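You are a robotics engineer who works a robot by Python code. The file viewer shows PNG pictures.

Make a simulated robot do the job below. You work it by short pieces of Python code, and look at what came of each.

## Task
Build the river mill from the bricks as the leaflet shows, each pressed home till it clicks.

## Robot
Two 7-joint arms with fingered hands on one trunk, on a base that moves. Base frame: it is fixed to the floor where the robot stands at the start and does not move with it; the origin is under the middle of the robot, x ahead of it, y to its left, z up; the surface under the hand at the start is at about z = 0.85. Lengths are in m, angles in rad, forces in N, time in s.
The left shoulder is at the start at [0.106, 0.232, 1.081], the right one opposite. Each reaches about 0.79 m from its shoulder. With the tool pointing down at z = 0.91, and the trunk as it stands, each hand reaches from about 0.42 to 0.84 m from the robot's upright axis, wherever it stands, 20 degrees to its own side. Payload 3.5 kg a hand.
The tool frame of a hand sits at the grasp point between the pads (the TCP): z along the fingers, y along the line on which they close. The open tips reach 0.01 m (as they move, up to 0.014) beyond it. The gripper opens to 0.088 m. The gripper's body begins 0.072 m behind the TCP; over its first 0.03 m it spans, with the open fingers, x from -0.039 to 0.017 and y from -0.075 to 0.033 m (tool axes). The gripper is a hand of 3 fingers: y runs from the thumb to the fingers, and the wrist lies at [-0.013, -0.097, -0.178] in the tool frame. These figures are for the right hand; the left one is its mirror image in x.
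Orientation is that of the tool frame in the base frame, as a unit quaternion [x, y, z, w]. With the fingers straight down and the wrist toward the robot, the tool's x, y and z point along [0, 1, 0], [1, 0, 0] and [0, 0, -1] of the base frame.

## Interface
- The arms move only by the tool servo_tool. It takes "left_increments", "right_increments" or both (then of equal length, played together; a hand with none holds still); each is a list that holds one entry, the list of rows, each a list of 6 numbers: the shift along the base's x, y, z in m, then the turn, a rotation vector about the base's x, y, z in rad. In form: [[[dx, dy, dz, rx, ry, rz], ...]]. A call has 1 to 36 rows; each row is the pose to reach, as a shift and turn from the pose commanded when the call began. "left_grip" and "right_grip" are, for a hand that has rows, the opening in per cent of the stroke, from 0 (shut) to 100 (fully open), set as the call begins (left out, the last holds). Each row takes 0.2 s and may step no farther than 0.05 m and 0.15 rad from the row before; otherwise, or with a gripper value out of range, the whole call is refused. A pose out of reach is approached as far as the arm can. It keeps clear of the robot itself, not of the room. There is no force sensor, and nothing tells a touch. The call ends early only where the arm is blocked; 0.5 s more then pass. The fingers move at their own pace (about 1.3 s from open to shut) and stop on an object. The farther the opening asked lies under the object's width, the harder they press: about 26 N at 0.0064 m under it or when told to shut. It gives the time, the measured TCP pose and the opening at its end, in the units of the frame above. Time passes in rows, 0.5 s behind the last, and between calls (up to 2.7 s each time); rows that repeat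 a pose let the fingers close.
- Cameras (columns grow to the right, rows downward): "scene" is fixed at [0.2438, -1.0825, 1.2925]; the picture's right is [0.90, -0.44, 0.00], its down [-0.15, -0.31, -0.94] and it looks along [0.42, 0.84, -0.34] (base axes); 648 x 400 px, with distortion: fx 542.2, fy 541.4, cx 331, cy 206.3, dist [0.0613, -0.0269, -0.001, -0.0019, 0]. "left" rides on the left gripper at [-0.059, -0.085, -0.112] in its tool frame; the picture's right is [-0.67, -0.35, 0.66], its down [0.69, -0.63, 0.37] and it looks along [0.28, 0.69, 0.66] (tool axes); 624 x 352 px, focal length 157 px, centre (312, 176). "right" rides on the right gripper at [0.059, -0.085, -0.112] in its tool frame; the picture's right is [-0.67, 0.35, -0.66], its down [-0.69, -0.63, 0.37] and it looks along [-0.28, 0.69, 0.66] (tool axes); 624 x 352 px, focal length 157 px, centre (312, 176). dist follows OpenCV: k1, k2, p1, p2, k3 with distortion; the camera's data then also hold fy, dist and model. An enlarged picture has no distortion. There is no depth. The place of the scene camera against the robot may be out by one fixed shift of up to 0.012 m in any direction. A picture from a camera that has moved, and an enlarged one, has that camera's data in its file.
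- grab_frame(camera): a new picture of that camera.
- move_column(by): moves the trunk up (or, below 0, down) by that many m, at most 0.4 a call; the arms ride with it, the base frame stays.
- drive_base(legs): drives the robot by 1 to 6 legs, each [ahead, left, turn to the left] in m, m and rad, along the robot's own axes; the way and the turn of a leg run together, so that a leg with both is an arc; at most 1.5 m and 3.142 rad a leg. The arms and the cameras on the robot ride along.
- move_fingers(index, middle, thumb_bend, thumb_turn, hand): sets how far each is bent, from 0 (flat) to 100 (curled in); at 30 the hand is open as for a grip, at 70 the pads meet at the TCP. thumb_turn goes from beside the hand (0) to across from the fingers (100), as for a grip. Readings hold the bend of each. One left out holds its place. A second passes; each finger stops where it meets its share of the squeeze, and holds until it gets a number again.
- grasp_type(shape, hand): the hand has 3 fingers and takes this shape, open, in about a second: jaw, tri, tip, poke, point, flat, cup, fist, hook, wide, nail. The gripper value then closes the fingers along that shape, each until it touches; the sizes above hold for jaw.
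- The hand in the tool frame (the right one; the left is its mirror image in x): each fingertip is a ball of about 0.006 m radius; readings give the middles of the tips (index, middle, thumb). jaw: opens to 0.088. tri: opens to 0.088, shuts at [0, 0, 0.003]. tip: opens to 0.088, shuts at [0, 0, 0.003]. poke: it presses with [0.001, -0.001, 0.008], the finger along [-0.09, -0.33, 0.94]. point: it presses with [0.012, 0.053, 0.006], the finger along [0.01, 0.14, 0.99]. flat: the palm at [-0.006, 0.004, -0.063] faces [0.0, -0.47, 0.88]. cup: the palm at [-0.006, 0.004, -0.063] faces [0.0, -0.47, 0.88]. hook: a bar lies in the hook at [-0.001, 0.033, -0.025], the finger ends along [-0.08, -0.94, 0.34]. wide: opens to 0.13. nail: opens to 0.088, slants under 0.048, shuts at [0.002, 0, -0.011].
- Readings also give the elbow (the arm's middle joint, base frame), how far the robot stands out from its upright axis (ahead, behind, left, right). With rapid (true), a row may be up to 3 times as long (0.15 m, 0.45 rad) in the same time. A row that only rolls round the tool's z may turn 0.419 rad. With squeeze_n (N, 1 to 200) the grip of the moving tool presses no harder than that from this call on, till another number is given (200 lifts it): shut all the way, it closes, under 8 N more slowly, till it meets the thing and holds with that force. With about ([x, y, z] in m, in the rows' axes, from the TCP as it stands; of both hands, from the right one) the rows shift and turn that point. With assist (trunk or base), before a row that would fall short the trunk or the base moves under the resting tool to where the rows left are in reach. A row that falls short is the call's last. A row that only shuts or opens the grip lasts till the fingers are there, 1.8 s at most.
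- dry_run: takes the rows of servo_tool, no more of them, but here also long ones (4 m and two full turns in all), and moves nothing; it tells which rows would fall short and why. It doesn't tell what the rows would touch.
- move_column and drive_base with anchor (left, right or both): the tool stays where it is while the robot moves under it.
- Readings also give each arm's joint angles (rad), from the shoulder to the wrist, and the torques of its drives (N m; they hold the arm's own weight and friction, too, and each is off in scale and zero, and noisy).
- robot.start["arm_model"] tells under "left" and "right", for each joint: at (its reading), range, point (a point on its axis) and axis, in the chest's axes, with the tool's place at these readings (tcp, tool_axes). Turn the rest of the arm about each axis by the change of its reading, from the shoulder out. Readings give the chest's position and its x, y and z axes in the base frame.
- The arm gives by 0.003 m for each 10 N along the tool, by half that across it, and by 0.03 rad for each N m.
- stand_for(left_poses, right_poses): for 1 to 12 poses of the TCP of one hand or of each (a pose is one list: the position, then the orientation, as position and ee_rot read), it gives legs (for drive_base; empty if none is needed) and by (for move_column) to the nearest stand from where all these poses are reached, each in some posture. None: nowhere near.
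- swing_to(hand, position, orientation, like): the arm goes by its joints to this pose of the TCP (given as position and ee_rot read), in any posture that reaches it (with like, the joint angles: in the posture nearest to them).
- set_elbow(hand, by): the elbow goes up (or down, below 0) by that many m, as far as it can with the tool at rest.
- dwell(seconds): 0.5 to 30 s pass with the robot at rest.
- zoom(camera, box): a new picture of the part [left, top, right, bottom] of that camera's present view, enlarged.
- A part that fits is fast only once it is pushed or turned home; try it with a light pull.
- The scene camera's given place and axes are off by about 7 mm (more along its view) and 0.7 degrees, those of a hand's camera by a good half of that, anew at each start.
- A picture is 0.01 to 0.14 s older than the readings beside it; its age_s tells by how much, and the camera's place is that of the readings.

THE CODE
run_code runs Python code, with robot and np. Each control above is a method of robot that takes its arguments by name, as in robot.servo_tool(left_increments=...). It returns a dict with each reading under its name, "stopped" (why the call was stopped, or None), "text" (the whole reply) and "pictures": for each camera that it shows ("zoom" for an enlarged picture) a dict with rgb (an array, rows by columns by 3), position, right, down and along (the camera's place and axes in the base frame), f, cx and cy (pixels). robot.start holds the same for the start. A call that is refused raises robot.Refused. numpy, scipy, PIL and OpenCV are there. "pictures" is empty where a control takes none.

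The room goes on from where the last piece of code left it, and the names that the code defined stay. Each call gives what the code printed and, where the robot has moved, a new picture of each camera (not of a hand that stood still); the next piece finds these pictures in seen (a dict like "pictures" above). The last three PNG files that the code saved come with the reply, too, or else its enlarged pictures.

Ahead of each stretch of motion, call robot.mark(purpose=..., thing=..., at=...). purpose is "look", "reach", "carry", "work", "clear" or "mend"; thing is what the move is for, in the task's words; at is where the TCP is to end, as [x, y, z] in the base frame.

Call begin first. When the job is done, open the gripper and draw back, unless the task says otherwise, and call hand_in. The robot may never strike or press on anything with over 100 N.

Request:
begin()

```text
The code runs in /workdir/runs/start0.
t: 0.0
left_position: [0.4774, 0.2498, 1.18]
left_ee_rot: [0.706, 0.708, 0.0, 0.0]
left_finger_gap: 0.0877
left_shape: jaw
left_bend: [30.0, 30.0, 30.0, 97.0]
left_fingertips: [[-0.005, 0.0491, 0.0022], [0.0088, 0.0498, 0.0029], [0.0002, -0.0497, 0.0012]]
left_joint angles: [2.007, 1.489, -0.881, 1.892, 2.386, -2.161, 1.656]
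left_joint torques: [5.84, 0.84, 3.37, -2.92, -0.22, 0.04, 0.05]
left_elbow: [0.2517, 0.4683, 1.1969]
right_position: [0.545, -0.1617, 1.1174]
right_ee_rot: [0.708, 0.706, 0.001, -0.001]
right_finger_gap: 0.0876
right_shape: jaw
right_bend: [30.0, 30.0, 30.0, 97.0]
right_fingertips: [[0.0055, 0.0488, 0.0023], [-0.0087, 0.0494, 0.0027], [0.0002, -0.05, 0.0008]]
right_joint angles: [2.267, 1.236, -1.429, 1.81, -2.105, 1.716, -2.574]
right_joint torques: [11.11, 1.08, 4.81, -2.78, -0.28, -0.14, -0.01]
right_elbow: [0.2989, -0.4074, 1.236]
trunk travel left (down, up): [-0.15, 0.305]
robot x, y, heading: [0.0003, -0.0008, 0.0]
stands out: [0.609, 0.24, 0.534, 0.479]
chest position: [0.0429, -0.0046, 1.0677]
chest axes: [[0.9702, 0.0006, -0.2422], [0.0003, 1.0, 0.0036], [0.2422, -0.0035, 0.9702]]
at 0 s; pictures: scene, right, left
```

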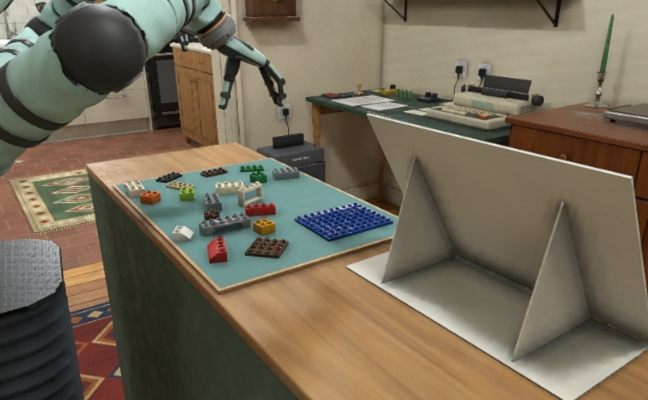

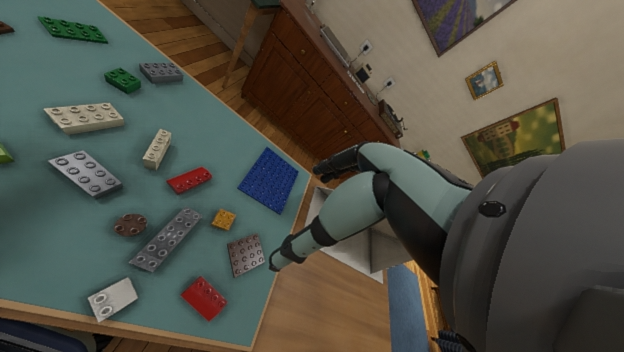

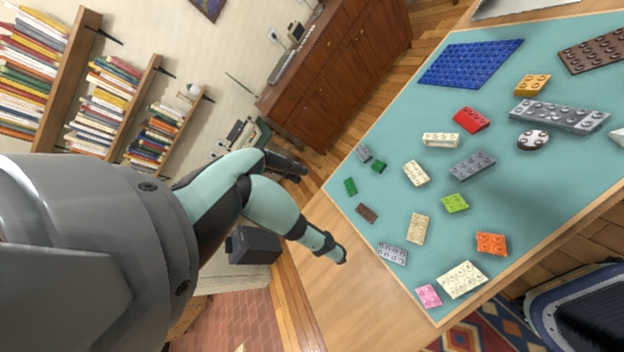

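```python
import numpy as np, cv2
from PIL import Image
print(robot.start.keys())
for k,v in robot.start['pictures'].items():
    print(k,{a:(b if a!='rgb' else b.shape) for a,b in v.items()})
print(robot.start['arm_model'])
r=robot.zoom(camera='scene',box=[100,140,420,300])
print(r['text'])
print({a:(b if a!='rgb' else b.shape) for a,b in r['pictures']['zoom'].items()})
```

```text
dict_keys(['stopped', 'text', 't', 'left_position', 'left_ee_rot', 'left_finger_gap', 'left_shape', 'left_bend', 'left_fingertips', 'left_joint angles', 'left_joint torques', 'left_elbow', 'right_position', 'right_ee_rot', 'right_finger_gap', 'right_shape', 'right_bend', 'right_fingertips', 'right_joint angles', 'right_joint torques', 'right_elbow', 'trunk travel left (down, up)', 'robot x, y, heading', 'stands out', 'chest position', 'chest axes', 'pictures', 'arm_model'])
scene {'position': array([ 0.2438, -1.0825,  1.2925]), 'right': array([ 0.8966, -0.4429,  0.    ]), 'down': array([-0.1517, -0.307 , -0.9395]), 'along': array([ 0.4161,  0.8424, -0.3425]), 'f': 542.2, 'cx': 331.0, 'cy': 206.3, 'fy': 541.4, 'dist': array([ 0.0613, -0.0269, -0.001 , -0.0019,  0.    ]), 'model': 'radial', 'age_s': 0.025, 'rgb': (400, 648, 3)}
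right {'position': array([ 0.4611, -0.1012,  1.2296]), 'right': array([ 0.348 , -0.6724,  0.6533]), 'down': array([-0.6309, -0.6835, -0.3673]), 'along': array([ 0.6935, -0.2843, -0.6619]), 'f': 157.3, 'cx': 312.0, 'cy': 176.0, 'age_s': 0.031, 'rgb': (352, 624, 3)}
left {'position': array([0.3916, 0.1881, 1.2909]), 'right': array([-0.3471, -0.6707, -0.6554]), 'down': array([-0.6301,  0.6845, -0.3667]), 'along': array([ 0.6947,  0.2856, -0.6602]), 'f': 157.3, 'cx': 312.0, 'cy': 176.0, 'age_s': 0.029, 'rgb': (352, 624, 3)}
{'left': {'at': [2.00643, 1.48877, -0.88122, 1.89176, 2.38656, -2.16107, 1.65597], 'range': [[-1.15192, 2.96706], [-0.40143, 2.56563], [-2.56563, 2.56563], [0.03491, 2.51327], [-2.86234, 2.86234], [-2.86234, 2.86234], [-3.00197, 3.00197]], 'point': [[0.0396, 0.1768, 0.0], [0.0577, 0.2359, 0.0268], [0.0883, 0.3119, 0.0649], [0.1706, 0.4738, 0.1757], [0.2065, 0.4215, 0.2476], [0.2559, 0.2718, 0.3613], [0.2986, 0.2715, 0.3267]], 'axis': [[-0.0007, -0.9564, -0.2922], [-0.4225, -0.2646, 0.8669], [-0.3386, -0.8412, -0.4217], [0.8608, -0.0959, -0.4997], [-0.2537, 0.7704, -0.5849], [-0.9315, 0.0718, -0.3566], [-0.7774, 0.0046, 0.629]], 'slides': [False, False, False, False, False, False, False], 'tcp': [0.3929, 0.258, 0.2123], 'tool_axes': [[0.0005, 1.0, -0.0067], [0.9702, 0.0011, 0.2423], [0.2423, -0.0066, -0.9702]]}, 'right': {'at': [2.26666, 1.23622, -1.4289, 1.81026, -2.10557, 1.71618, -2.57454], 'range': [[-1.15192, 2.96706], [-0.40143, 2.56563], [-2.56563, 2.56563], [0.03491, 2.51327], [-2.86234, 2.86234], [-2.86234, 2.86234], [-3.00197, 3.00197]], 'point': [[0.0393, -0.1692, 0.0012], [0.0545, -0.2269, 0.0326], [0.0955, -0.2861, 0.0871], [0.2064, -0.4027, 0.2263], [0.2592, -0.3356, 0.27], [0.3368, -0.1647, 0.3207], [0.3795, -0.165, 0.2861]], 'axis': [[-0.0009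, -0.9543, 0.2988], [0.6411, -0.2299, -0.7322], [0.4543, -0.6553, 0.6035], [-0.7221, 0.1259, 0.6802], [0.3991, 0.879, 0.261], [0.0973, 0.7268, -0.68], [0.777, -0.0048, -0.6295]], 'slides': [False, False, False, False, False, False, False], 'tcp': [0.4738, -0.1531, 0.1715], 'tool_axes': [[0.0021, 1.0, -0.0051], [0.9704, -0.0008, 0.2417], [0.2417, -0.0054, -0.9703]]}}
2.04 times; it has an f, cx and cy of its own
{'position': array([ 0.2438, -1.0825,  1.2925]), 'right': array([ 0.8966, -0.4429,  0.    ]), 'down': array([-0.1517, -0.307 , -0.9395]), 'along': array([ 0.4161,  0.8424, -0.3425]), 'f': 1107.9, 'cx': 466.1, 'cy': 170.7, 'age_s': 0.025, 'rgb': (398, 648, 3)}
at 0 s; pictures: 002_zoom.png
```

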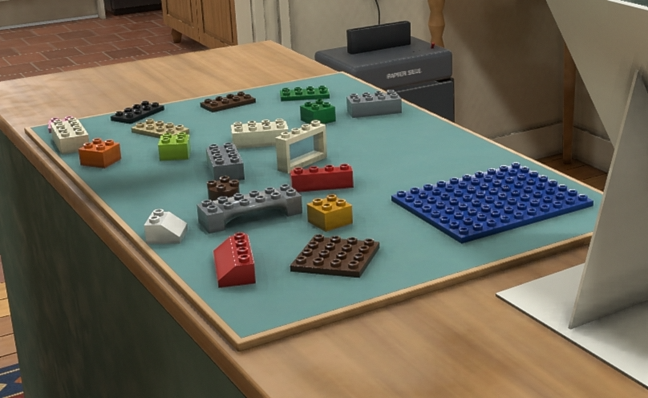

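```python
from scipy.spatial.transform import Rotation as Rot
def ray(p,u,v):
    f=p['f']; fy=p.get('fy',f)
    if 'dist' in p and p['dist'] is not None:
        K=np.array([[f,0,p['cx']],[0,fy,p['cy']],[0,0,1]])
        x,y=cv2.undistortPoints(np.array([[[u,v]]],float),K,np.array(p['dist']))[0,0]
    else:
        x=(u-p['cx'])/f; y=(v-p['cy'])/fy
    d=np.array(p['along'])+x*np.array(p['right'])+y*np.array(p['down'])
    return d/np.linalg.norm(d)
def onz(p,u,v,z):
    d=ray(p,u,v); o=np.array(p['position'])
    return o+d*(z-o[2])/d[2]
def proj(p,X):
    X=np.atleast_2d(X)-np.array(p['position'])
    c=np.stack([X@p['right'],X@p['down'],X@p['along']],1)
    f=p['f']; fy=p.get('fy',f)
    if 'dist' in p and p['dist'] is not None:
        K=np.array([[f,0,p['cx']],[0,fy,p['cy']],[0,0,1]])
        return cv2.projectPoints(c,np.zeros(3),np.zeros(3),K,np.array(p['dist']))[0][:,0]
    return np.stack([p['cx']+f*c[:,0]/c[:,2],p['cy']+fy*c[:,1]/c[:,2]],1)
S=robot.start['pictures']['scene']
for n,uv in dict(matA=(218,292),matB=(113,186),matC=(268,159),st1=(347,266),st2=(570,400),st3=(647,347),st4=(456,253),bp1=(295,220),bp2=(329,240),bp3=(393,221),bp4=(356,203),gus1=(382,282),gus2=(513,360)).items():
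    print(n,onz(S,*uv,0.85).round(3))
r=robot.zoom(camera='right',box=[280,150,440,310])
r=robot.zoom(camera='left',box=[424,0,624,112])
r=robot.zoom(camera='scene',box=[330,90,648,400])
```

```text
matA [ 0.43  -0.284  0.85 ]
matB [0.338 0.398 0.85 ]
matC [0.796 0.481 0.85 ]
st1 [ 0.666 -0.293  0.85 ]
st2 [ 0.738 -0.727  0.85 ]
st3 [ 0.921 -0.695  0.85 ]
st4 [ 0.881 -0.336  0.85 ]
bp1 [ 0.67  -0.039  0.85 ]
bp2 [ 0.689 -0.172  0.85 ]
bp3 [ 0.862 -0.141  0.85 ]
bp4 [ 0.846 -0.     0.85 ]
gus1 [ 0.691 -0.375  0.85 ]
gus2 [ 0.734 -0.639  0.85 ]
at 0 s; pictures: 003_zoom.png, 004_zoom.png, 005_zoom.png
```

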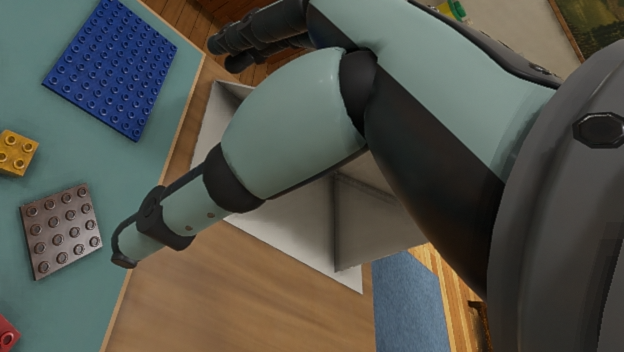

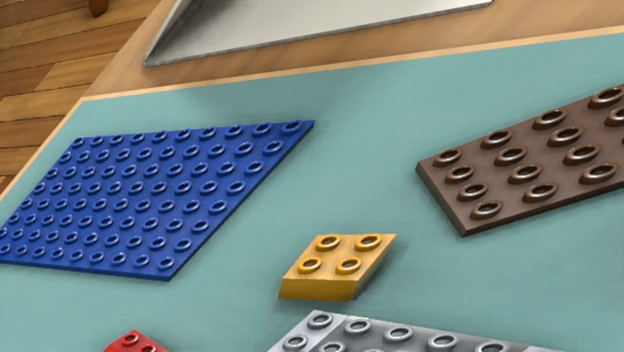

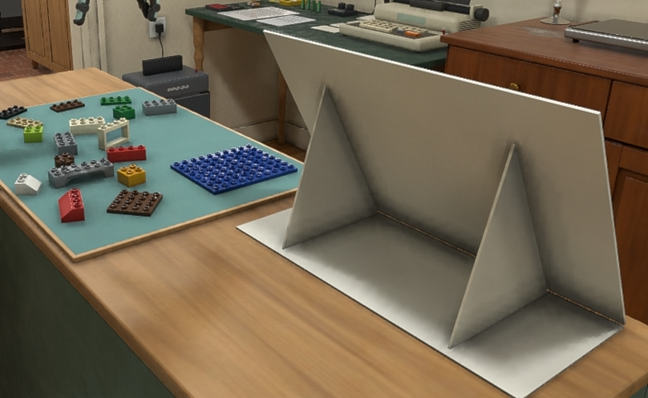

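```python
def onplane(p,u,v,P0,n):
    d=ray(p,u,v); o=np.array(p['position'])
    return o+d*((P0-o)@n)/(d@n)
b0=onz(S,647,347,0.85); b1=onz(S,456,253,0.85)
e=(b1-b0)/np.linalg.norm(b1-b0)
t0=onplane(S,633,176,b0,e); print(e,t0)
t1=onz(S,367,113,t0[2]); print(t1)
Z={}
Z['s1']=robot.zoom(camera='scene',box=[110,150,218,216])['pictures']['zoom']
Z['s2']=robot.zoom(camera='scene',box=[200,150,308,216])['pictures']['zoom']
Z['s3']=robot.zoom(camera='scene',box=[165,195,295,275])['pictures']['zoom']
```

```text
[-1.10824196e-01  9.93840026e-01  3.07109611e-16] [ 0.80037645 -0.70889451  1.11597649]
[ 0.73310921 -0.2379776   1.11597649]
at 0 s; pictures: 006_zoom.png, 007_zoom.png, 008_zoom.png
```

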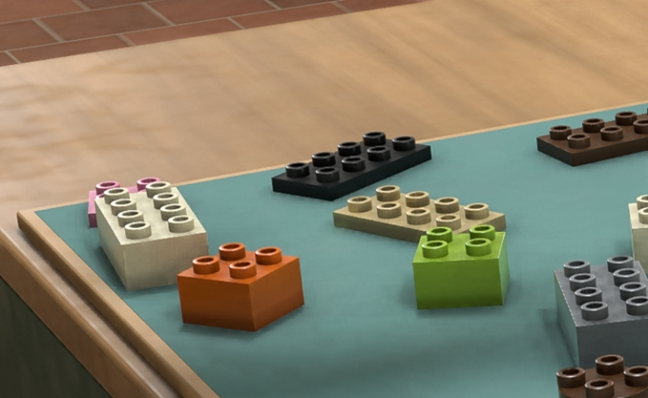

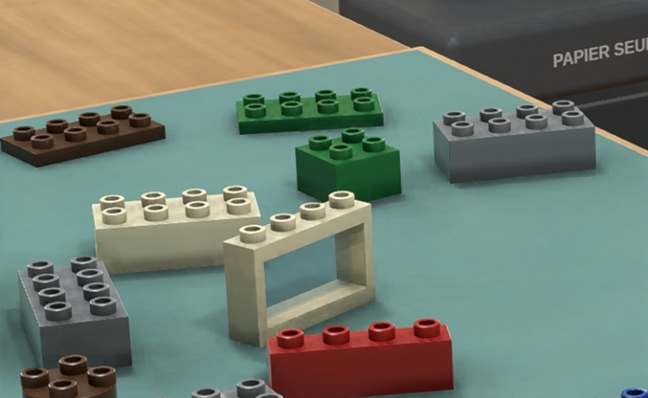

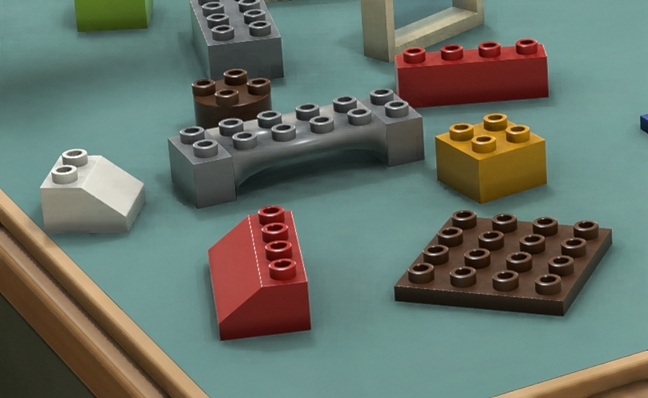

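```python
for uv in [(87,165),(150,231),(250,340),(310,400),(236,142)]:
    print(uv,onz(S,*uv,0.845).round(3))
for uv in [(100,285),(113,340),(124,400)]:
    print('floor',uv,onz(S,*uv,0).round(3))
Z['lb']=robot.zoom(camera='left',box=[424,200,624,352])['pictures']['zoom']
Z['rb']=robot.zoom(camera='right',box=[0,260,164,352])['pictures']['zoom']
Z['sb']=robot.zoom(camera='scene',box=[0,200,200,400])['pictures']['zoom']
```

```text
(87, 165) [0.292 0.665 0.845]
(150, 231) [0.374 0.05  0.845]
(250, 340) [ 0.436 -0.433  0.845]
(310, 400) [ 0.461 -0.586  0.845]
(236, 142) [0.781 0.767 0.845]
floor (100, 285) [0.291 1.582 0.   ]
floor (113, 340) [0.297 1.05  0.   ]
floor (124, 400) [0.293 0.645 0.   ]
at 0 s; pictures: 009_zoom.png, 010_zoom.png, 011_zoom.png
```

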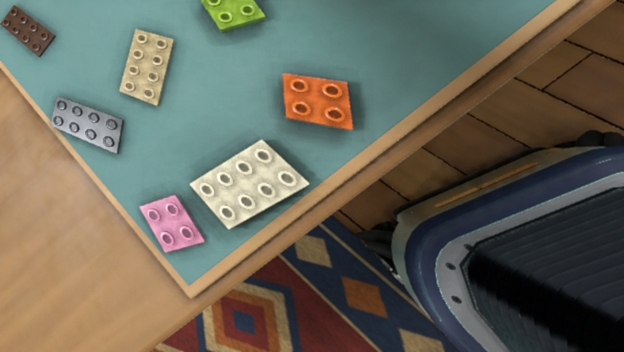

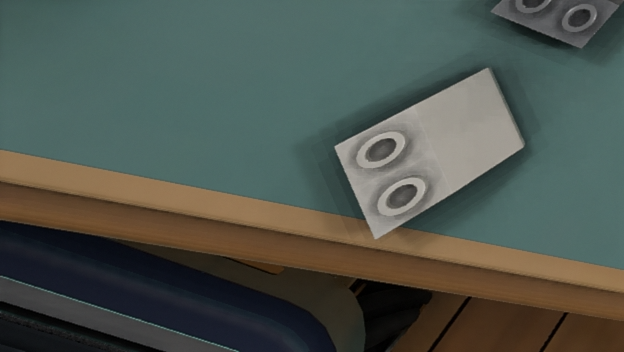

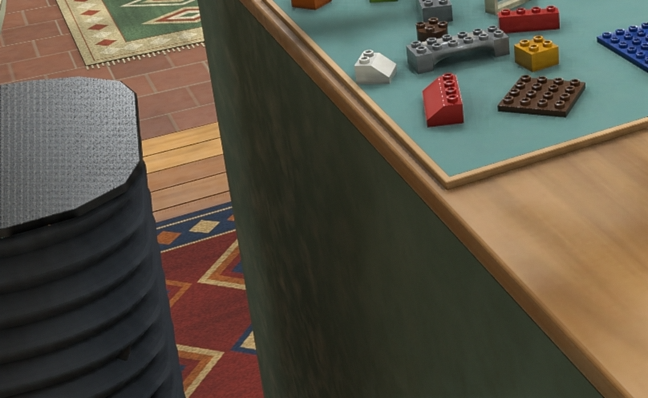

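```python
from scipy.optimize import least_squares, minimize
for uv in [(385,250),(400,215),(580,145),(470,190)]:
    print(uv,[onz(Z['lb'],*uv,z).round(3) for z in (0.08,0.2)])
AM=robot.start['arm_model']
def fk(h,q,chest,allp=False):
    m=AM[h]; R=np.eye(3); t=np.zeros(3); pts=[]
    for i in range(7):
        a=np.array(m['axis'][i]); a=a/np.linalg.norm(a); p=np.array(m['point'][i])
        pts.append(R@p+t)
        Ri=Rot.from_rotvec(a*(q[i]-m['at'][i])).as_matrix()
        t=R@(p-Ri@p)+t; R=R@Ri
    P=R@np.array(m['tcp'])+t; Rt=R@np.array(m['tool_axes']).T
    cp,cR=chest
    if allp: return cR@P+cp,cR@Rt,np.array(pts)@cR.T+cp
    return cR@P+cp,cR@Rt
def chest_of(r): return np.array(r['chest position']),np.array(r['chest axes']).T
ch0=chest_of(robot.start)
for h in ('left','right'):
    P,R,pts=fk(h,robot.start[h+'_joint angles'],ch0,True); print(P.round(4),R.round(3),pts.round(3))
def ik(h,P,R,chest,q0,w=0.02):
    lo,hi=np.array(AM[h]['range']).T
    def res(q):
        p,r=fk(h,q,chest)
        return np.r_[(p-P)*10,Rot.from_matrix(r@R.T).as_rotvec(),w*0.1*(q-q0)]
    s=least_squares(res,np.clip(q0,lo+0.031,hi-0.031),bounds=(lo+0.03,hi-0.03))
    e=res(s.x); return s.x,np.linalg.norm(e[:3])/10,np.linalg.norm(e[3:6])
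def Rdown(yaw=0):
    return Rot.from_euler('z',yaw).as_matrix()@np.array([[0,1,0],[1,0,0],[0,0,-1.]]).T
def quat(R): return Rot.from_matrix(R).as_quat().tolist()
for P in ([0.9,-0.35,1.2],[0.85,-0.35,1.3],[0.8,-0.09,0.88],[0.95,-0.35,1.2]):
    print(P,robot.stand_for(right_poses=[P+quat(Rdown(0))])['text'])
```

```text
(385, 250) [array([0.198, 0.168, 0.08 ]), array([0.217, 0.17 , 0.2  ])]
(400, 215) [array([0.227, 0.106, 0.08 ]), array([0.244, 0.114, 0.2  ])]
(580, 145) [array([ 0.218, -0.153,  0.08 ]), array([ 0.235, -0.119,  0.2  ])]
(470, 190) [array([0.221, 0.   , 0.08 ]), array([0.238, 0.019, 0.2  ])]
[0.4756 0.2529 1.1797] [[-0.001  1.     0.001]
 [ 1.     0.001 -0.003]
 [-0.003  0.001 -1.   ]] [[0.081 0.172 1.059]
 [0.105 0.231 1.081]
 [0.144 0.307 1.11 ]
 [0.251 0.469 1.199]
 [0.303 0.416 1.26 ]
 [0.379 0.266 1.357]
 [0.412 0.266 1.314]]
[ 0.544  -0.1579  1.1189] [[ 0.001  1.    -0.001]
 [ 1.    -0.001 -0.001]
 [-0.001 -0.001 -1.   ]] [[ 0.081 -0.174  1.059]
 [ 0.104 -0.232  1.085]
 [ 0.157 -0.291  1.128]
 [ 0.298 -0.408  1.236]
 [ 0.36  -0.341  1.266]
 [ 0.447 -0.17   1.297]
 [ 0.48  -0.17   1.253]]
[0.9, -0.35, 1.2] legs: [[0.15, -0.3, 0.0], [0.0, 0.0, 1.571]]
by: 0.1
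[0.85, -0.35, 1.3] legs: [[0.075, -0.3, 0.0], [0.0, 0.0, 1.047]]
by: 0.3
[0.8, -0.09, 0.88] legs: [[0.075, 0.075, 0.0], [0.0, 0.0, 0.262]]
by: 0.0
[0.95, -0.35, 1.2] legs: [[1.125, -0.075, 0.0]]
by: 0.1
at 0 s; pictures: scene
```

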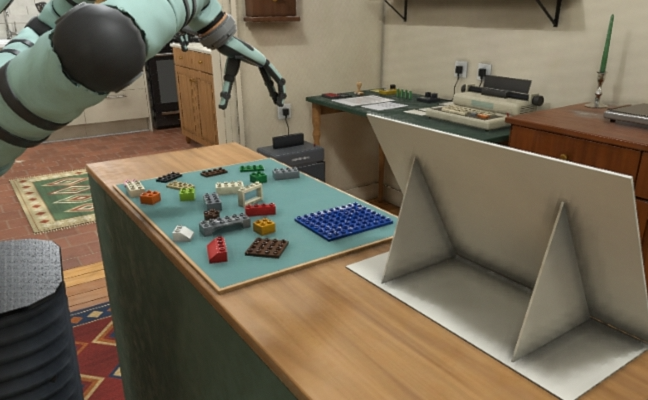

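```python
LB0=b0.copy(); LB1=b0+e*0.475; LT0=t0.copy(); LT1=t0+e*0.475
Ln=np.cross(e,LT0-LB0); Ln/=np.linalg.norm(Ln); Lc=(LB0+LB1+LT0+LT1)/4
print(Ln,Lc)
# camera in tool frame
def cam_in_tool(h,r,p):
    R=Rot.from_quat(r[h+'_ee_rot']).as_matrix(); P=np.array(r[h+'_position'])
    return R.T@(p['position']-P), R.T@np.array([p['right'],p['down'],p['along']]).T
CT={h:cam_in_tool(h,robot.start,robot.start['pictures'][h]) for h in ('left','right')}
print(CT)
def camof(h,P,R):
    c,A=CT[h]; M=R@A
    return dict(position=P+R@c,right=M[:,0],down=M[:,1],along=M[:,2],f=157.3,cx=312,cy=176)
def moved_chest(ch,dx,dy,th,dz=0):
    Rz=Rot.from_euler('z',th).as_matrix()
    return Rz@ch[0]+np.array([dx,dy,dz]),Rz@ch[1]
# free-area mask of right cam
poly=np.array([(0,0),(624,0),(624,135),(480,160),(440,165),(380,138),(310,160),(300,205),(262,255),(262,285),(330,262),(400,240),(425,280),(440,352),(0,352)],np.float32)
def search(ch,seed=0,n=14):
    rng=np.random.default_rng(seed); lo,hi=np.array(AM['right']['range']).T
    q0=np.array(robot.start['right_joint angles']); out=[]
    G=np.array([LB0+(LB1-LB0)*a+(LT0-LB0)*b for a in np.linspace(0,1,5) for b in np.linspace(0,1,3)])
    def cost(q,v=False):
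        P,R,pts=fk('right',q,ch,True); c=camof('right',P,R)
        d=(c['position']-Lc)@Ln; D=np.linalg.norm(G-c['position'],axis=1)
        z=(G-c['position'])@c['along']
        uv=proj(c,G)
        pen=sum(max(0,8-cv2.pointPolygonTest(poly,(float(np.clip(u,-900,900)),float(np.clip(w,-900,900))),True)) if zz>0.02 else 500+1000*(0.02-zz) for (u,w),zz in zip(uv,z))/15
        hp=np.array([P,P+R@[0,0.06,0.01],P+R@[0,-0.06,0.01],P+R@[0,-0.03,-0.08],pts[5],pts[6],c['position']])
        rad=np.array([0,0,0,.04,.05,.05,.03])
        clr=np.min(hp[:,2]-rad-1.15)
        if v: return d,D.max(),pen,clr,P,R,c['position']
        return -np.mean(d/D**2)+pen*0.05+50*max(0,-clr)+0.01*np.sum((q-q0)**2)
    for i in range(n):
        s=minimize(cost,np.clip(q0+rng.normal(0,0.5,7)*(i>0),lo+.1,hi-.1),bounds=list(zip(lo+0.1,hi-0.1)),method='SLSQP',options=dict(maxiter=80))
        out.append((s.fun,s.x))
    out.sort(key=lambda t:t[0])
    for f,q in out[:3]:
        d,Dm,pen,clr,P,R,cp=cost(q,True); print(round(f,2),q.round(2),'d',round(d,3),'Dmax',round(Dm,2),'pen',round(pen,1),'P',P.round(3),'z',R[:,2].round(2),'y',R[:,1].round(2),'cam',cp.round(3))
    return out
print('here'); o0=search(ch0,n=6)
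print('closer'); o1=search(moved_chest(ch0,0.09,0,0.135),n=6)
print('closer, right'); o2=search(moved_chest(ch0,0.11,-0.12,0.135),n=6)
```

```text
[0.90455799 0.10086826 0.41424683] [ 0.83421033 -0.4661496   0.98298825]
{'left': (array([-0.06145704, -0.0859742 , -0.1109    ]), array([[-0.66971542,  0.68627972,  0.28363366],
       [-0.34899592, -0.62816113,  0.69550514],
       [ 0.6554    ,  0.3667    ,  0.6602    ]])), 'right': (array([ 0.06057957, -0.08407126, -0.11202874]), array([[-0.6695621 , -0.68631828, -0.28420833],
       [ 0.34989811, -0.62896249,  0.69430411],
       [-0.65519811,  0.36536249,  0.66109589]]))}
here
0.08 [ 2.76  0.57 -1.36  0.45 -2.68  2.76 -2.06] d -0.018 Dmax 1.01 pen 0.0 P [ 0.527 -0.079  1.4  ] z [ 0.51  0.57 -0.65] y [ 0.13 -0.79 -0.59] cam [ 0.511 -0.089  1.552]
0.34 [ 2.38  1.11 -0.67  1.47 -2.76  2.08 -2.65] d -0.178 Dmax 1.04 pen 0.7 P [ 0.491 -0.173  1.459] z [ 0.65  0.38 -0.66] y [ 0.76 -0.33  0.55] cam [ 0.355 -0.135  1.518]
0.36 [ 2.37  1.29 -1.42  1.26 -1.43  1.56 -1.95] d -0.051 Dmax 0.83 pen 3.8 P [ 0.579 -0.169  1.287] z [ 0.05  0.9  -0.44] y [ 0.76 -0.32 -0.56] cam [ 0.548 -0.224  1.426]
closer
-0.75 [ 2.49  0.96 -2.38  0.7  -1.89  1.94 -1.39] d 0.137 Dmax 0.62 pen 5.4 P [ 0.801 -0.359  1.183] z [ 0.6  -0.01 -0.8 ] y [-0.42 -0.85 -0.31] cam [ 0.811 -0.319  1.33 ]
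-0.53 [ 2.4   0.94 -1.67  0.78 -2.54  2.75 -2.72] d 0.107 Dmax 0.76 pen 0.0 P [ 0.71  -0.186  1.195] z [-0.15  0.38 -0.91] y [ 0.31 -0.86 -0.41] cam [ 0.756 -0.136  1.331]
-0.17 [ 2.4   0.52 -1.84  0.15 -2.75  1.83 -0.21] d 0.111 Dmax 0.81 pen 2.6 P [ 0.82  -0.272  1.374] z [ 0.78 -0.58  0.22] y [-0.19 -0.56 -0.81] cam [ 0.712 -0.196  1.45 ]
closer, right
-0.44 [ 1.82  1.29 -0.6   1.26 -2.75  2.56 -1.92] d 0.075 Dmax 0.61 pen 1.0 P [ 0.745 -0.387  1.21 ] z [ 0.42  0.68 -0.6 ] y [ 0.15 -0.71 -0.69] cam [ 0.739 -0.415  1.36 ]
-0.26 [ 2.4   0.92 -1.42  0.76 -2.41  2.06  0.  ] d 0.085 Dmax 0.67 pen 2.3 P [ 0.823 -0.333  1.298] z [ 0.93 -0.25 -0.26] y [-0.25  0.09 -0.97] cam [ 0.723 -0.37   1.407]
-0.22 [ 2.46  1.28 -1.97  1.01 -1.56  1.41 -1.33] d 0.128 Dmax 0.58 pen 13.9 P [ 0.845 -0.399  1.21 ] z [ 0.64  0.62 -0.45] y [ 0.18 -0.69 -0.7 ] cam [ 0.803 -0.434  1.353]
at 0 s; pictures: none, as the robot has not moved
```

```python
def fkv(h,Q,chest):
    m=AM[h]; N=len(Q); R=np.tile(np.eye(3),(N,1,1)); t=np.zeros((N,3)); pts=[]
    for i in range(7):
        a=np.array(m['axis'][i]); a=a/np.linalg.norm(a); p=np.array(m['point'][i])
        pts.append(R@p+t)
        Ri=Rot.from_rotvec(np.outer(Q[:,i]-m['at'][i],a)).as_matrix()
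        t=np.einsum('nij,nj->ni',R,p-Ri@p)+t; R=R@Ri
    P=R@np.array(m['tcp'])+t; Rt=R@np.array(m['tool_axes']).T
    cp,cR=chest
    return P@cR.T+cp,cR@Rt,np.stack(pts,1)@cR.T+cp
mask=np.zeros((352+800,624+800),np.uint8); cv2.fillPoly(mask,[(poly+400).astype(np.int32)],1)
DT=cv2.distanceTransform(1-mask,cv2.DIST_L2,3)-cv2.distanceTransform(mask,cv2.DIST_L2,3)
GL=np.array([LB0+(LB1-LB0)*a+(LT0-LB0)*b for a in np.linspace(0,1,5) for b in np.linspace(0,1,3)])
Lu=(LT0-LB0)/np.linalg.norm(LT0-LB0); Lh=np.linalg.norm(LT0-LB0)
def leafdist(X):
    Y=X-LB0; a=Y@e; b=Y@Lu; c=Y@Ln
    da=np.maximum(np.maximum(-a,a-0.475),0); db=np.maximum(np.maximum(-b,b-Lh),0); dc=np.maximum(np.maximum(c,-0.2-c),0)
    return np.sqrt(da**2+db**2+dc**2)
def lookcost(h,Q,ch,v=False):
    P,R,pts=fkv(h,Q,ch); c,A=CT[h]; C=P+R@c; M=R@A
    d=(C-Lc)@Ln; V=GL[None]-C[:,None]; D=np.linalg.norm(V,axis=2)
    cc=np.einsum('ngi,nij->ngj',V,M); z=np.maximum(cc[...,2],1e-3)
    u=312+157.3*cc[...,0]/z*(1 if h=='right' else -1); w=176+157.3*cc[...,1]/z
    pen=np.maximum(0,DT[np.clip(w+400,0,1151).astype(int),np.clip(u+400,0,1023).astype(int)]+6).mean(1)
    hp=np.stack([P,P+R@[0,0.06,0.01],P+R@[0,-0.06,0.01],P+R@[0,-0.03,-0.08],pts[:,5],pts[:,6],C,pts[:,4],(pts[:,4]+pts[:,5])/2,pts[:,3]],1)
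    rad=np.array([0,0,0,.04,.05,.05,.03,.05,.05,.06])
    clr=np.minimum((leafdist(hp)-rad).min(1),(hp[...,2]-rad).min(1)-0.92)
    q0=np.array(robot.start[h+'_joint angles'])
    f=-np.mean(d[:,None]/D**2,1)+pen*0.03+50*np.maximum(0,0.045-clr)+0.01*((Q-q0)**2).sum(1)
    if v: return f,d,D.max(1),pen,clr,P,R,C
    return f
def search(h,ch,seed=0):
    rng=np.random.default_rng(seed); lo,hi=np.array(AM[h]['range']).T; lo=lo+0.12; hi=hi-0.12; lo[3]=0.35
    Q=rng.uniform(lo,hi,(60000,7)); f=lookcost(h,Q,ch); i=np.argsort(f)[:60]; Q=Q[i]; f=f[i]
    for it in range(70):
        s=0.4*0.95**it
        Qn=np.clip(np.repeat(Q,40,0)+rng.normal(0,s,(len(Q)*40,7)),lo,hi); fn=lookcost(h,Qn,ch).reshape(len(Q),40)
        j=fn.argmin(1); b=fn.min(1)<f
        Q[b]=Qn.reshape(len(Q),40,7)[np.arange(len(Q)),j][b]; f[b]=fn.min(1)[b]
    i=np.argsort(f); Q=Q[i]; keep=[]
    for q in Q:
        if all(np.linalg.norm(q-k)>1.5 for k in keep): keep.append(q)
    keep=np.array(keep[:3])
    for q,f,d,Dm,pen,clr,P,R,cp in zip(keep,*lookcost(h,keep,ch,True)):
        print(round(f,2),q.round(2),'d',round(d,3),'Dmax',round(Dm,2),'pen',round(pen,1),'clr',round(clr,3),'P',P.round(3),'z',R[:,2].round(2),'y',R[:,1].round(2),'cam',cp.round(3))
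    return keep
for nm,a in dict(here=(0,0,0),closer=(0.1,0,0.135),closer_up=(0.1,0,0.135,0.15),cr=(0.11,-0.12,0.135),turn=(0.07,0,0.5),turn2=(0.09,-0.15,0.6)).items():
    print(nm); search('right',moved_chest(ch0,*a))
print('left'); search('left',moved_chest(ch0,0.1,0,0.135));search('left',moved_chest(ch0,0.08,0,-0.15))
```

```text
here
-28.92 [ 2.17  0.6  -2.29  0.64 -1.61  1.92 -1.42] d 0.002 Dmax 0.56 pen 79.9 clr -0.04 P [ 0.693 -0.265  0.978] z [ 0.27  0.16 -0.95] y [-0.4  -0.88 -0.26] cam [ 0.749 -0.236  1.117]
-23.89 [ 2.09  0.49 -2.22  0.41 -2.72  2.43 -2.3 ] d 0.002 Dmax 0.56 pen 91.4 clr -0.028 P [ 0.671 -0.356  1.061] z [-0.06 -0.51 -0.86] y [-0.15 -0.85  0.51] cam [ 0.75  -0.237  1.116]
-0.38 [ 1.96  0.59 -0.8   0.35 -2.73  1.16 -1.4 ] d 0.082 Dmax 0.65 pen 10.6 clr 0.045 P [ 0.849 -0.257  1.157] z [ 0.82  0.41 -0.39] y [ 0.29 -0.9  -0.34] cam [ 0.763 -0.237  1.281]
closer
-1.68 [ 2.09  0.79 -1.78  0.35 -2.2   2.   -1.89] d 0.162 Dmax 0.57 pen 4.8 clr 0.045 P [ 0.855 -0.298  1.069] z [ 0.34  0.24 -0.91] y [-0.14 -0.94 -0.3 ] cam [ 0.885 -0.259  1.213]
-1.52 [ 2.12  0.57 -2.42  0.47 -1.84  1.71 -0.62] d 0.143 Dmax 0.59 pen 6.0 clr 0.045 P [ 0.894 -0.274  1.043] z [ 0.77 -0.31 -0.56] y [-0.56 -0.74 -0.37] cam [ 0.873 -0.213  1.182]
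-1.51 [ 1.94  0.5   0.82  0.35  1.38  2.19 -2.34] d 0.162 Dmax 0.57 pen 4.2 clr 0.045 P [ 0.852 -0.298  1.071] z [ 0.32  0.22 -0.92] y [-0.13 -0.95 -0.28] cam [ 0.884 -0.256  1.215]
closer_up
-14.88 [ 1.55  0.7  -1.48  0.35  1.31 -1.6  -1.18] d 0.003 Dmax 0.46 pen 44.9 clr -0.027 P [ 0.844 -0.446  1.024] z [ 0.32 -0.95 -0.  ] y [-0.14 -0.05 -0.99] cam [ 0.763 -0.356  1.117]
-1.81 [ 1.75  0.75 -1.26  0.37 -2.58  1.97 -1.81] d 0.177 Dmax 0.56 pen 3.8 clr 0.045 P [ 0.856 -0.303  1.068] z [ 0.24  0.25 -0.94] y [-0.21 -0.93 -0.3 ] cam [ 0.904 -0.269  1.209]
-1.79 [ 1.92  0.67 -2.45  0.35 -1.34  1.67 -1.71] d 0.175 Dmax 0.56 pen 4.7 clr 0.045 P [ 0.858 -0.298  1.059] z [ 0.23  0.24 -0.94] y [-0.19 -0.94 -0.29] cam [ 0.906 -0.261  1.199]
cr
-55.4 [ 1.66  0.59  1.03  0.5   1.33  2.12 -0.69] d 0.001 Dmax 0.46 pen 161.6 clr -0.04 P [ 0.819 -0.594  0.967] z [ 0.5  -0.59 -0.63] y [-0.68  0.18 -0.71] cam [ 0.788 -0.591  1.116]
-28.78 [ 1.76  1.1  -1.23  1.71 -2.74  2.33 -1.11] d 0.002 Dmax 0.56 pen 37.0 clr -0.04 P [ 0.739 -0.28   0.97 ] z [ 0.44  0.24 -0.87] y [-0.06 -0.95 -0.3 ] cam [ 0.749 -0.237  1.117]
-27.03 [ 2.26  0.48 -2.4   0.73  2.03 -1.51 -0.32] d 0.001 Dmax 0.56 pen 0.5 clr -0.029 P [ 0.876 -0.313  1.085] z [ 0.29 -0.96 -0.01] y [ 0.58  0.19 -0.79] cam [ 0.749 -0.236  1.116]
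turn
-1.83 [ 1.93  1.01 -2.24  0.37 -2.15  2.   -1.27] d 0.178 Dmax 0.57 pen 2.3 clr 0.045 P [ 0.895 -0.272  1.01 ] z [ 0.48 -0.27 -0.83] y [-0.58 -0.81 -0.07] cam [ 0.929 -0.204  1.142]
-1.77 [ 1.83  0.71  1.94  0.4   0.13  1.69 -1.44] d 0.171 Dmax 0.54 pen 4.8 clr 0.045 P [ 0.901 -0.301  0.993] z [ 0.49 -0.29 -0.82] y [-0.56 -0.83 -0.04] cam [ 0.933 -0.228  1.123]
-1.74 [ 1.59  0.72  0.78  0.46  1.21  2.07 -1.76] d 0.173 Dmax 0.56 pen 3.1 clr 0.045 P [ 0.898 -0.284  0.996] z [ 0.48 -0.26 -0.83] y [-0.54 -0.84 -0.05] cam [ 0.931 -0.213  1.127]
turn2
-2.01 [ 2.07  1.32 -1.73  0.35 -2.33  2.58 -2.59] d 0.191 Dmax 0.52 pen 1.3 clr 0.045 P [ 0.849 -0.32   1.083] z [-0.09  0.64 -0.76] y [-0.02 -0.77 -0.64] cam [ 0.922 -0.324  1.218]
-1.85 [ 1.97  0.96  1.31  0.35  0.55  2.67 -2.86] d 0.196 Dmax 0.51 pen 3.9 clr 0.045 P [ 0.86  -0.348  1.079] z [ 0.05  0.46 -0.89] y [-0.2  -0.87 -0.46] cam [ 0.93  -0.339  1.214]
-1.82 [ 2.1   0.99 -2.39  0.48 -2.14  2.31 -0.88] d 0.182 Dmax 0.55 pen 4.8 clr 0.045 P [ 0.893 -0.31   1.052] z [ 0.54 -0.4  -0.74] y [-0.79 -0.54 -0.29] cam [ 0.915 -0.266  1.196]
left
-0.47 [ 2.06  0.1  -1.18  0.35  2.39 -1.19  2.4 ] d 0.097 Dmax 0.76 pen 0.0 clr 0.095 P [ 0.788 -0.128  1.077] z [ 0.21 -0.97 -0.09] y [ 0.28  0.15 -0.95] cam [ 0.798 -0.022  1.188]
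-0.45 [ 1.97 -0.08  0.01  0.35  1.24 -1.45  2.5 ] d 0.094 Dmax 0.76 pen 0.0 clr 0.088 P [ 0.785 -0.133  1.079] z [ 0.23 -0.97 -0.12] y [ 0.28  0.19 -0.94] cam [ 0.793 -0.031  1.193]
-0.27 [ 2.23  0.07 -2.43  0.35 -1.67 -1.36  2.1 ] d 0.096 Dmax 0.77 pen 0.0 clr 0.047 P [ 0.74  -0.155  1.162] z [ 0.07 -0.89  0.45] y [-0.06 -0.45 -0.89] cam [ 0.798 -0.015  1.183]
-0.82 [ 1.92  0.29 -0.9   0.35  2.11 -1.39  2.38] d 0.108 Dmax 0.69 pen 0.1 clr 0.045 P [ 0.802 -0.175  1.041] z [ 0.06 -0.98 -0.2 ] y [ 0.29  0.21 -0.93] cam [ 0.829 -0.086  1.162]
-0.79 [ 1.87  0.1   0.21  0.35  1.1  -1.66  2.66] d 0.106 Dmax 0.69 pen 0.0 clr 0.045 P [ 0.797 -0.182  1.042] z [ 0.17 -0.96 -0.21] y [ 0.1   0.23 -0.97] cam [ 0.83  -0.086  1.157]
-0.72 [ 1.98 -0.01  1.33  0.35  0.05 -1.64  2.26] d 0.109 Dmax 0.69 pen 0.1 clr 0.046 P [ 0.802 -0.176  1.042] z [ 0.08 -0.97 -0.21] y [ 0.26  0.22 -0.94] cam [ 0.83  -0.086  1.163]
at 0 s; pictures: none, as the robot has not moved
```

```python
import time,pickle,os
SIZE={'scene':(648,400),'left':(624,352),'right':(624,352)}
def big(cam,box,k=4):
    """mosaic of zooms: returns an undistorted pinhole picture with k x the focal length"""
    W,H=SIZE[cam]; tw,th=W/k,H/k; l,t,r_,b=box
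    nx=int(np.ceil((r_-l)/(tw*0.94))); ny=int(np.ceil((b-t)/(th*0.94)))
    xs=np.linspace(l,max(l,r_-tw),nx); ys=np.linspace(t,max(t,b-th),ny)
    tiles=[]
    for y in ys:
        for x in xs:
            x=min(max(x,0),W-tw); y=min(max(y,0),H-th)
            tiles.append(robot.zoom(camera=cam,box=[int(x),int(y),int(x)+int(round(tw)),int(y)+int(round(th))])['pictures']['zoom'])
    f=tiles[0]['f']
    x0=min(-p['cx']*f/p['f'] for p in tiles); x1=max((p['rgb'].shape[1]-p['cx'])*f/p['f'] for p in tiles)
    y0=min(-p['cy']*f/p['f'] for p in tiles); y1=max((p['rgb'].shape[0]-p['cy'])*f/p['f'] for p in tiles)
    Wd,Hd=int(x1-x0),int(y1-y0); acc=np.zeros((Hd,Wd,3),np.float32); ws=np.zeros((Hd,Wd),np.float32)
    for p in tiles:
        s=f/p['f']; M=np.array([[s,0,-x0-s*p['cx']],[0,s,-y0-s*p['cy']]]); h,w=p['rgb'].shape[:2]
        wt=np.outer(np.minimum(np.arange(h),np.arange(h)[::-1]).clip(0,12),np.minimum(np.arange(w),np.arange(w)[::-1]).clip(0,12)).astype(np.float32)
        wt=cv2.warpAffine(wt,M,(Wd,Hd)); acc+=cv2.warpAffine(p['rgb'].astype(np.float32),M,(Wd,Hd),flags=cv2.INTER_CUBIC,borderMode=cv2.BORDER_REPLICATE)*wt[...,None]; ws+=wt
    o=dict(tiles[0]); o.update(rgb=(acc/np.maximum(ws,1e-6)[...,None]).clip(0,255).astype(np.uint8),cx=-x0,cy=-y0,f=f,cam=cam)
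    return o
def save(im,name): Image.fromarray(np.ascontiguousarray(im)).save(name)
def ortho(p,x0,x1,y0,y1,z,res=0.0005):
    """top view: up = +x, left = +y"""
    xs=np.arange(x1,x0,-res); ys=np.arange(y1,y0,-res); X,Y=np.meshgrid(xs,ys,indexing='ij')
    uv=proj(p,np.stack([X.ravel(),Y.ravel(),np.full(X.size,z)],1)).astype(np.float32).reshape(*X.shape,2)
    return cv2.remap(p['rgb'],uv[...,0],uv[...,1],cv2.INTER_CUBIC)
t_=time.time()
V={}
V['R0']=big('right',[0,0,320,352],4); V['L0']=big('left',[315,0,624,335],4); V['S0']=big('scene',[105,150,400,295],6)
V['R0']['st']=robot.start; V['L0']['st']=robot.start
print(time.time()-t_,[v['rgb'].shape for v in V.values()])
save(ortho(V['R0'],0.33,0.92,-0.3,0.5,0.86,0.0007),'oR.png'); save(ortho(V['L0'],0.33,0.92,-0.3,0.5,0.86,0.0007),'oL.png'); save(V['S0']['rgb'],'S0.png')
```

```text
42.89198875427246 [(1408, 1280, 3), (1340, 1236, 3), (864, 1754, 3)]
at 0 s; pictures: oR.png, oL.png, S0.png
```

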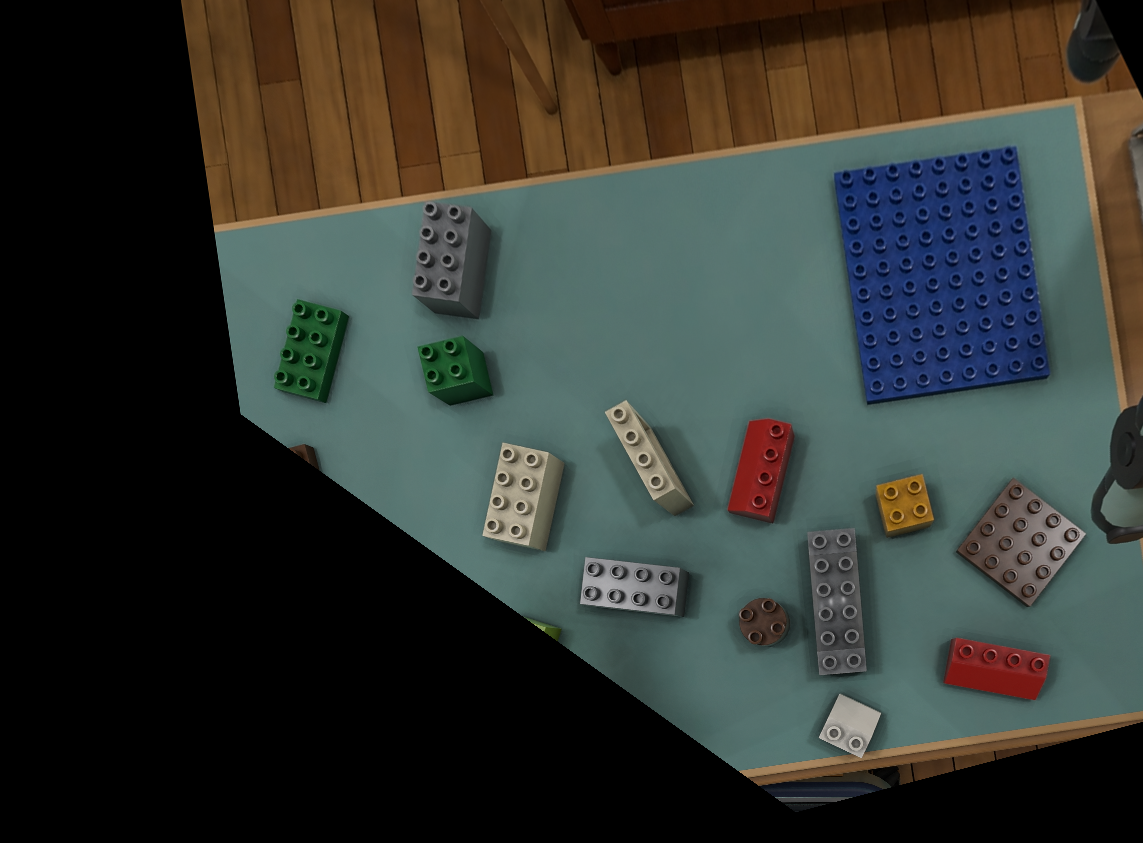

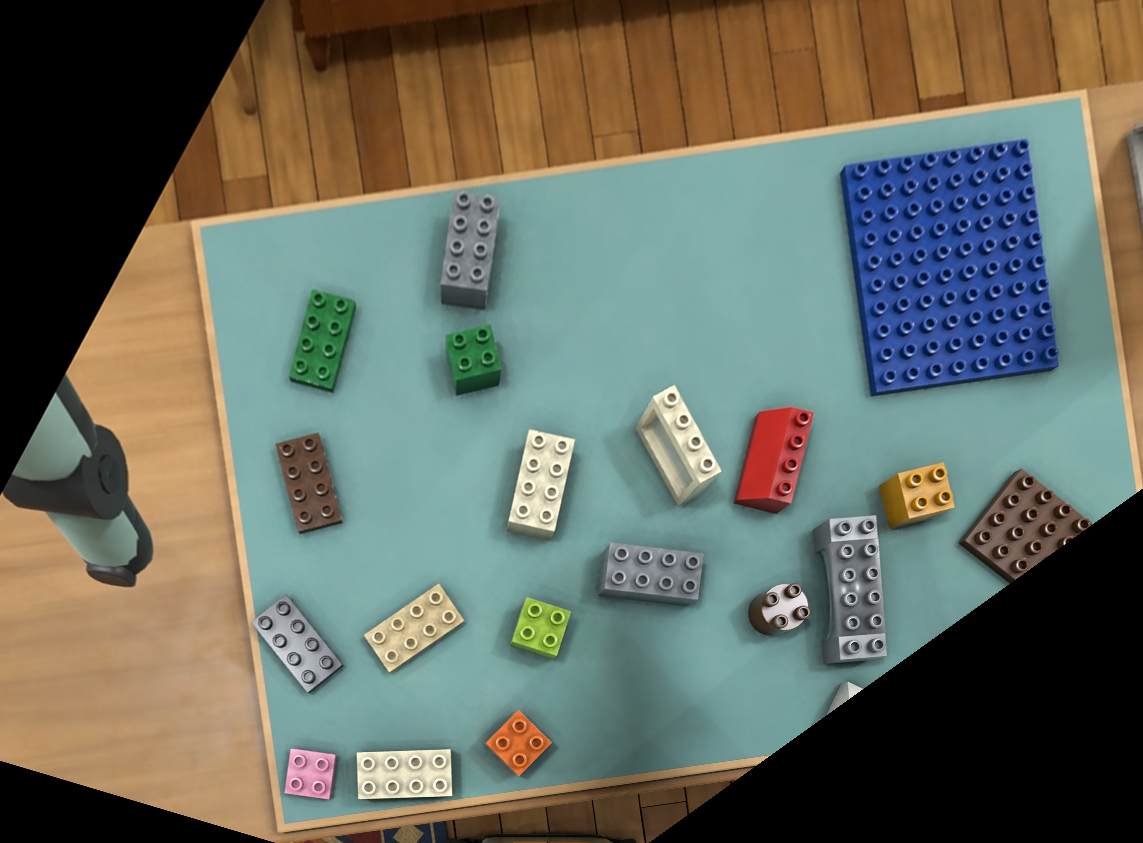

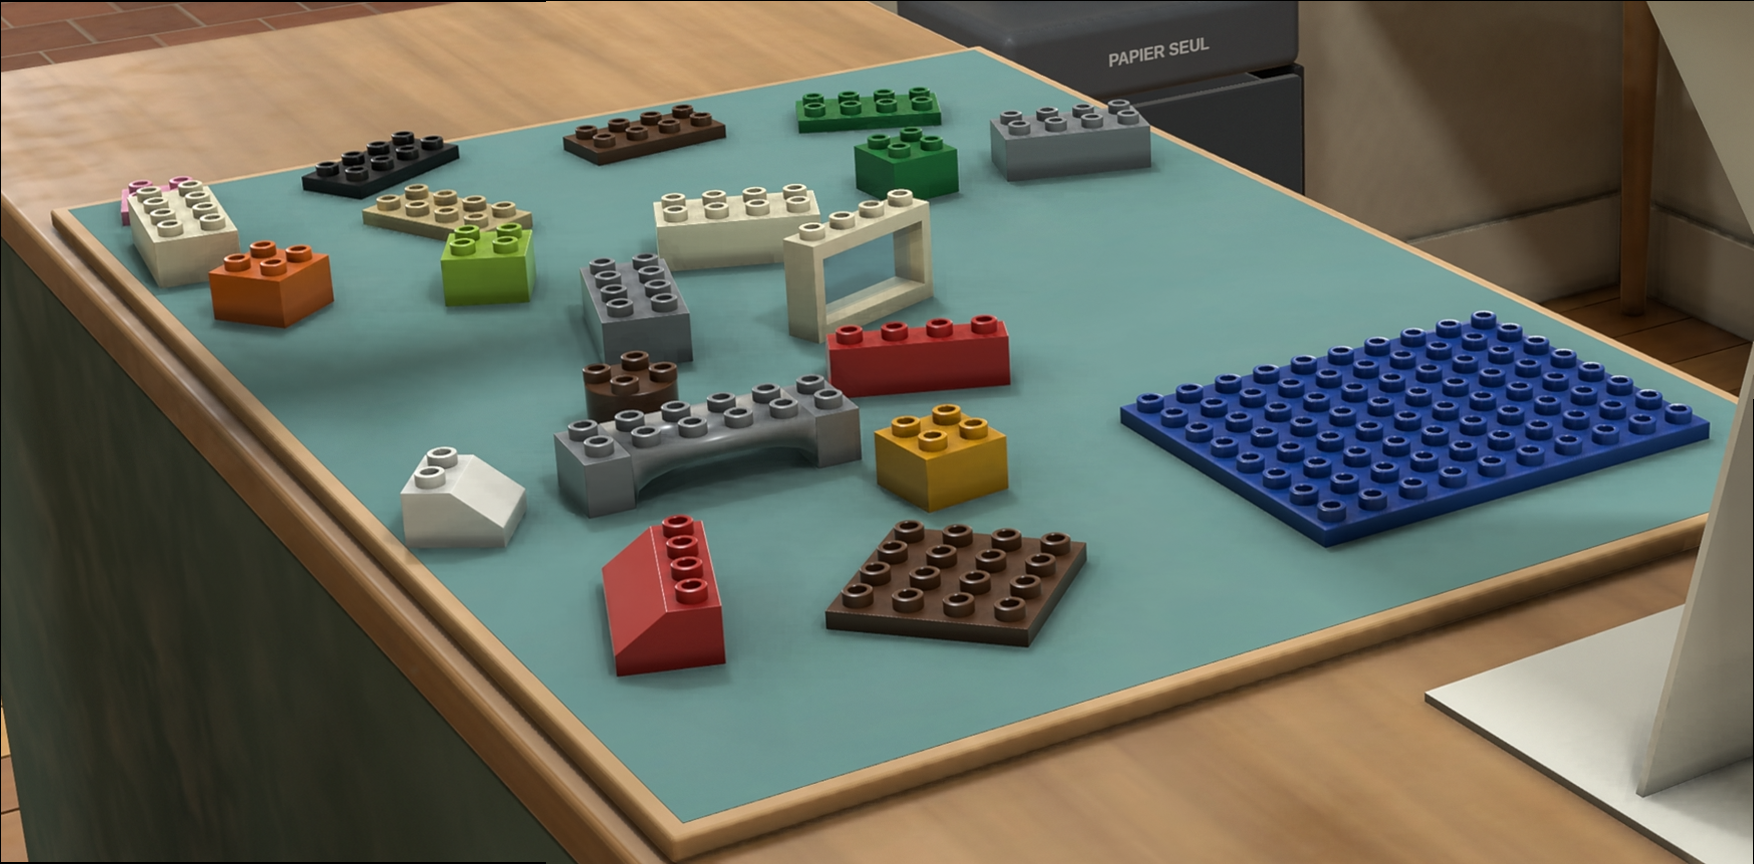

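```python
robot.mark(purpose='look',thing='leaflet',at=[0.85,-0.28,1.12])
r=robot.drive_base(legs=[[0.09,0.0,0.135]])
print(r['text']); last=r
```

```text
t: 1.7
left_position: [0.5238, 0.3178, 1.1812]
left_ee_rot: [0.657, 0.754, 0.001, 0.0]
left_finger_gap: 0.0877
left_shape: jaw
left_bend: [30.0, 30.0, 30.0, 97.0]
left_fingertips: [[-0.005, 0.0491, 0.0022], [0.0088, 0.0498, 0.0029], [0.0002, -0.0497, 0.0012]]
left_joint angles: [1.99, 1.504, -0.871, 1.894, 2.382, -2.149, 1.635]
left_joint torques: [5.35, 1.07, 3.6, -2.48, -0.3, 0.12, -0.01]
left_elbow: [0.2668, 0.5096, 1.1973]
right_position: [0.6474, -0.081, 1.1194]
right_ee_rot: [0.658, 0.753, 0.002, 0.0]
right_finger_gap: 0.0877
right_shape: jaw
right_bend: [30.0, 30.0, 30.0, 97.0]
right_fingertips: [[0.0055, 0.0488, 0.0023], [-0.0087, 0.0494, 0.0027], [0.0002, -0.05, 0.0008]]
right_joint angles: [2.272, 1.218, -1.431, 1.805, -2.11, 1.724, -2.569]
right_joint torques: [11.01, 1.12, 5.12, -2.88, -0.33, -0.18, 0.04]
right_elbow: [0.4408, -0.3507, 1.2406]
trunk travel left (down, up): [-0.15, 0.305]
robot x, y, heading: [0.0863, 0.0057, 0.136]
stands out: [0.607, 0.256, 0.53, 0.48]
chest position: [0.1309, 0.0022, 1.069]
chest axes: [[0.9613, 0.1347, -0.2402], [-0.1366, 0.9906, 0.0089], [0.2392, 0.0243, 0.9707]]
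at 2 s; pictures: scene, right, left
```

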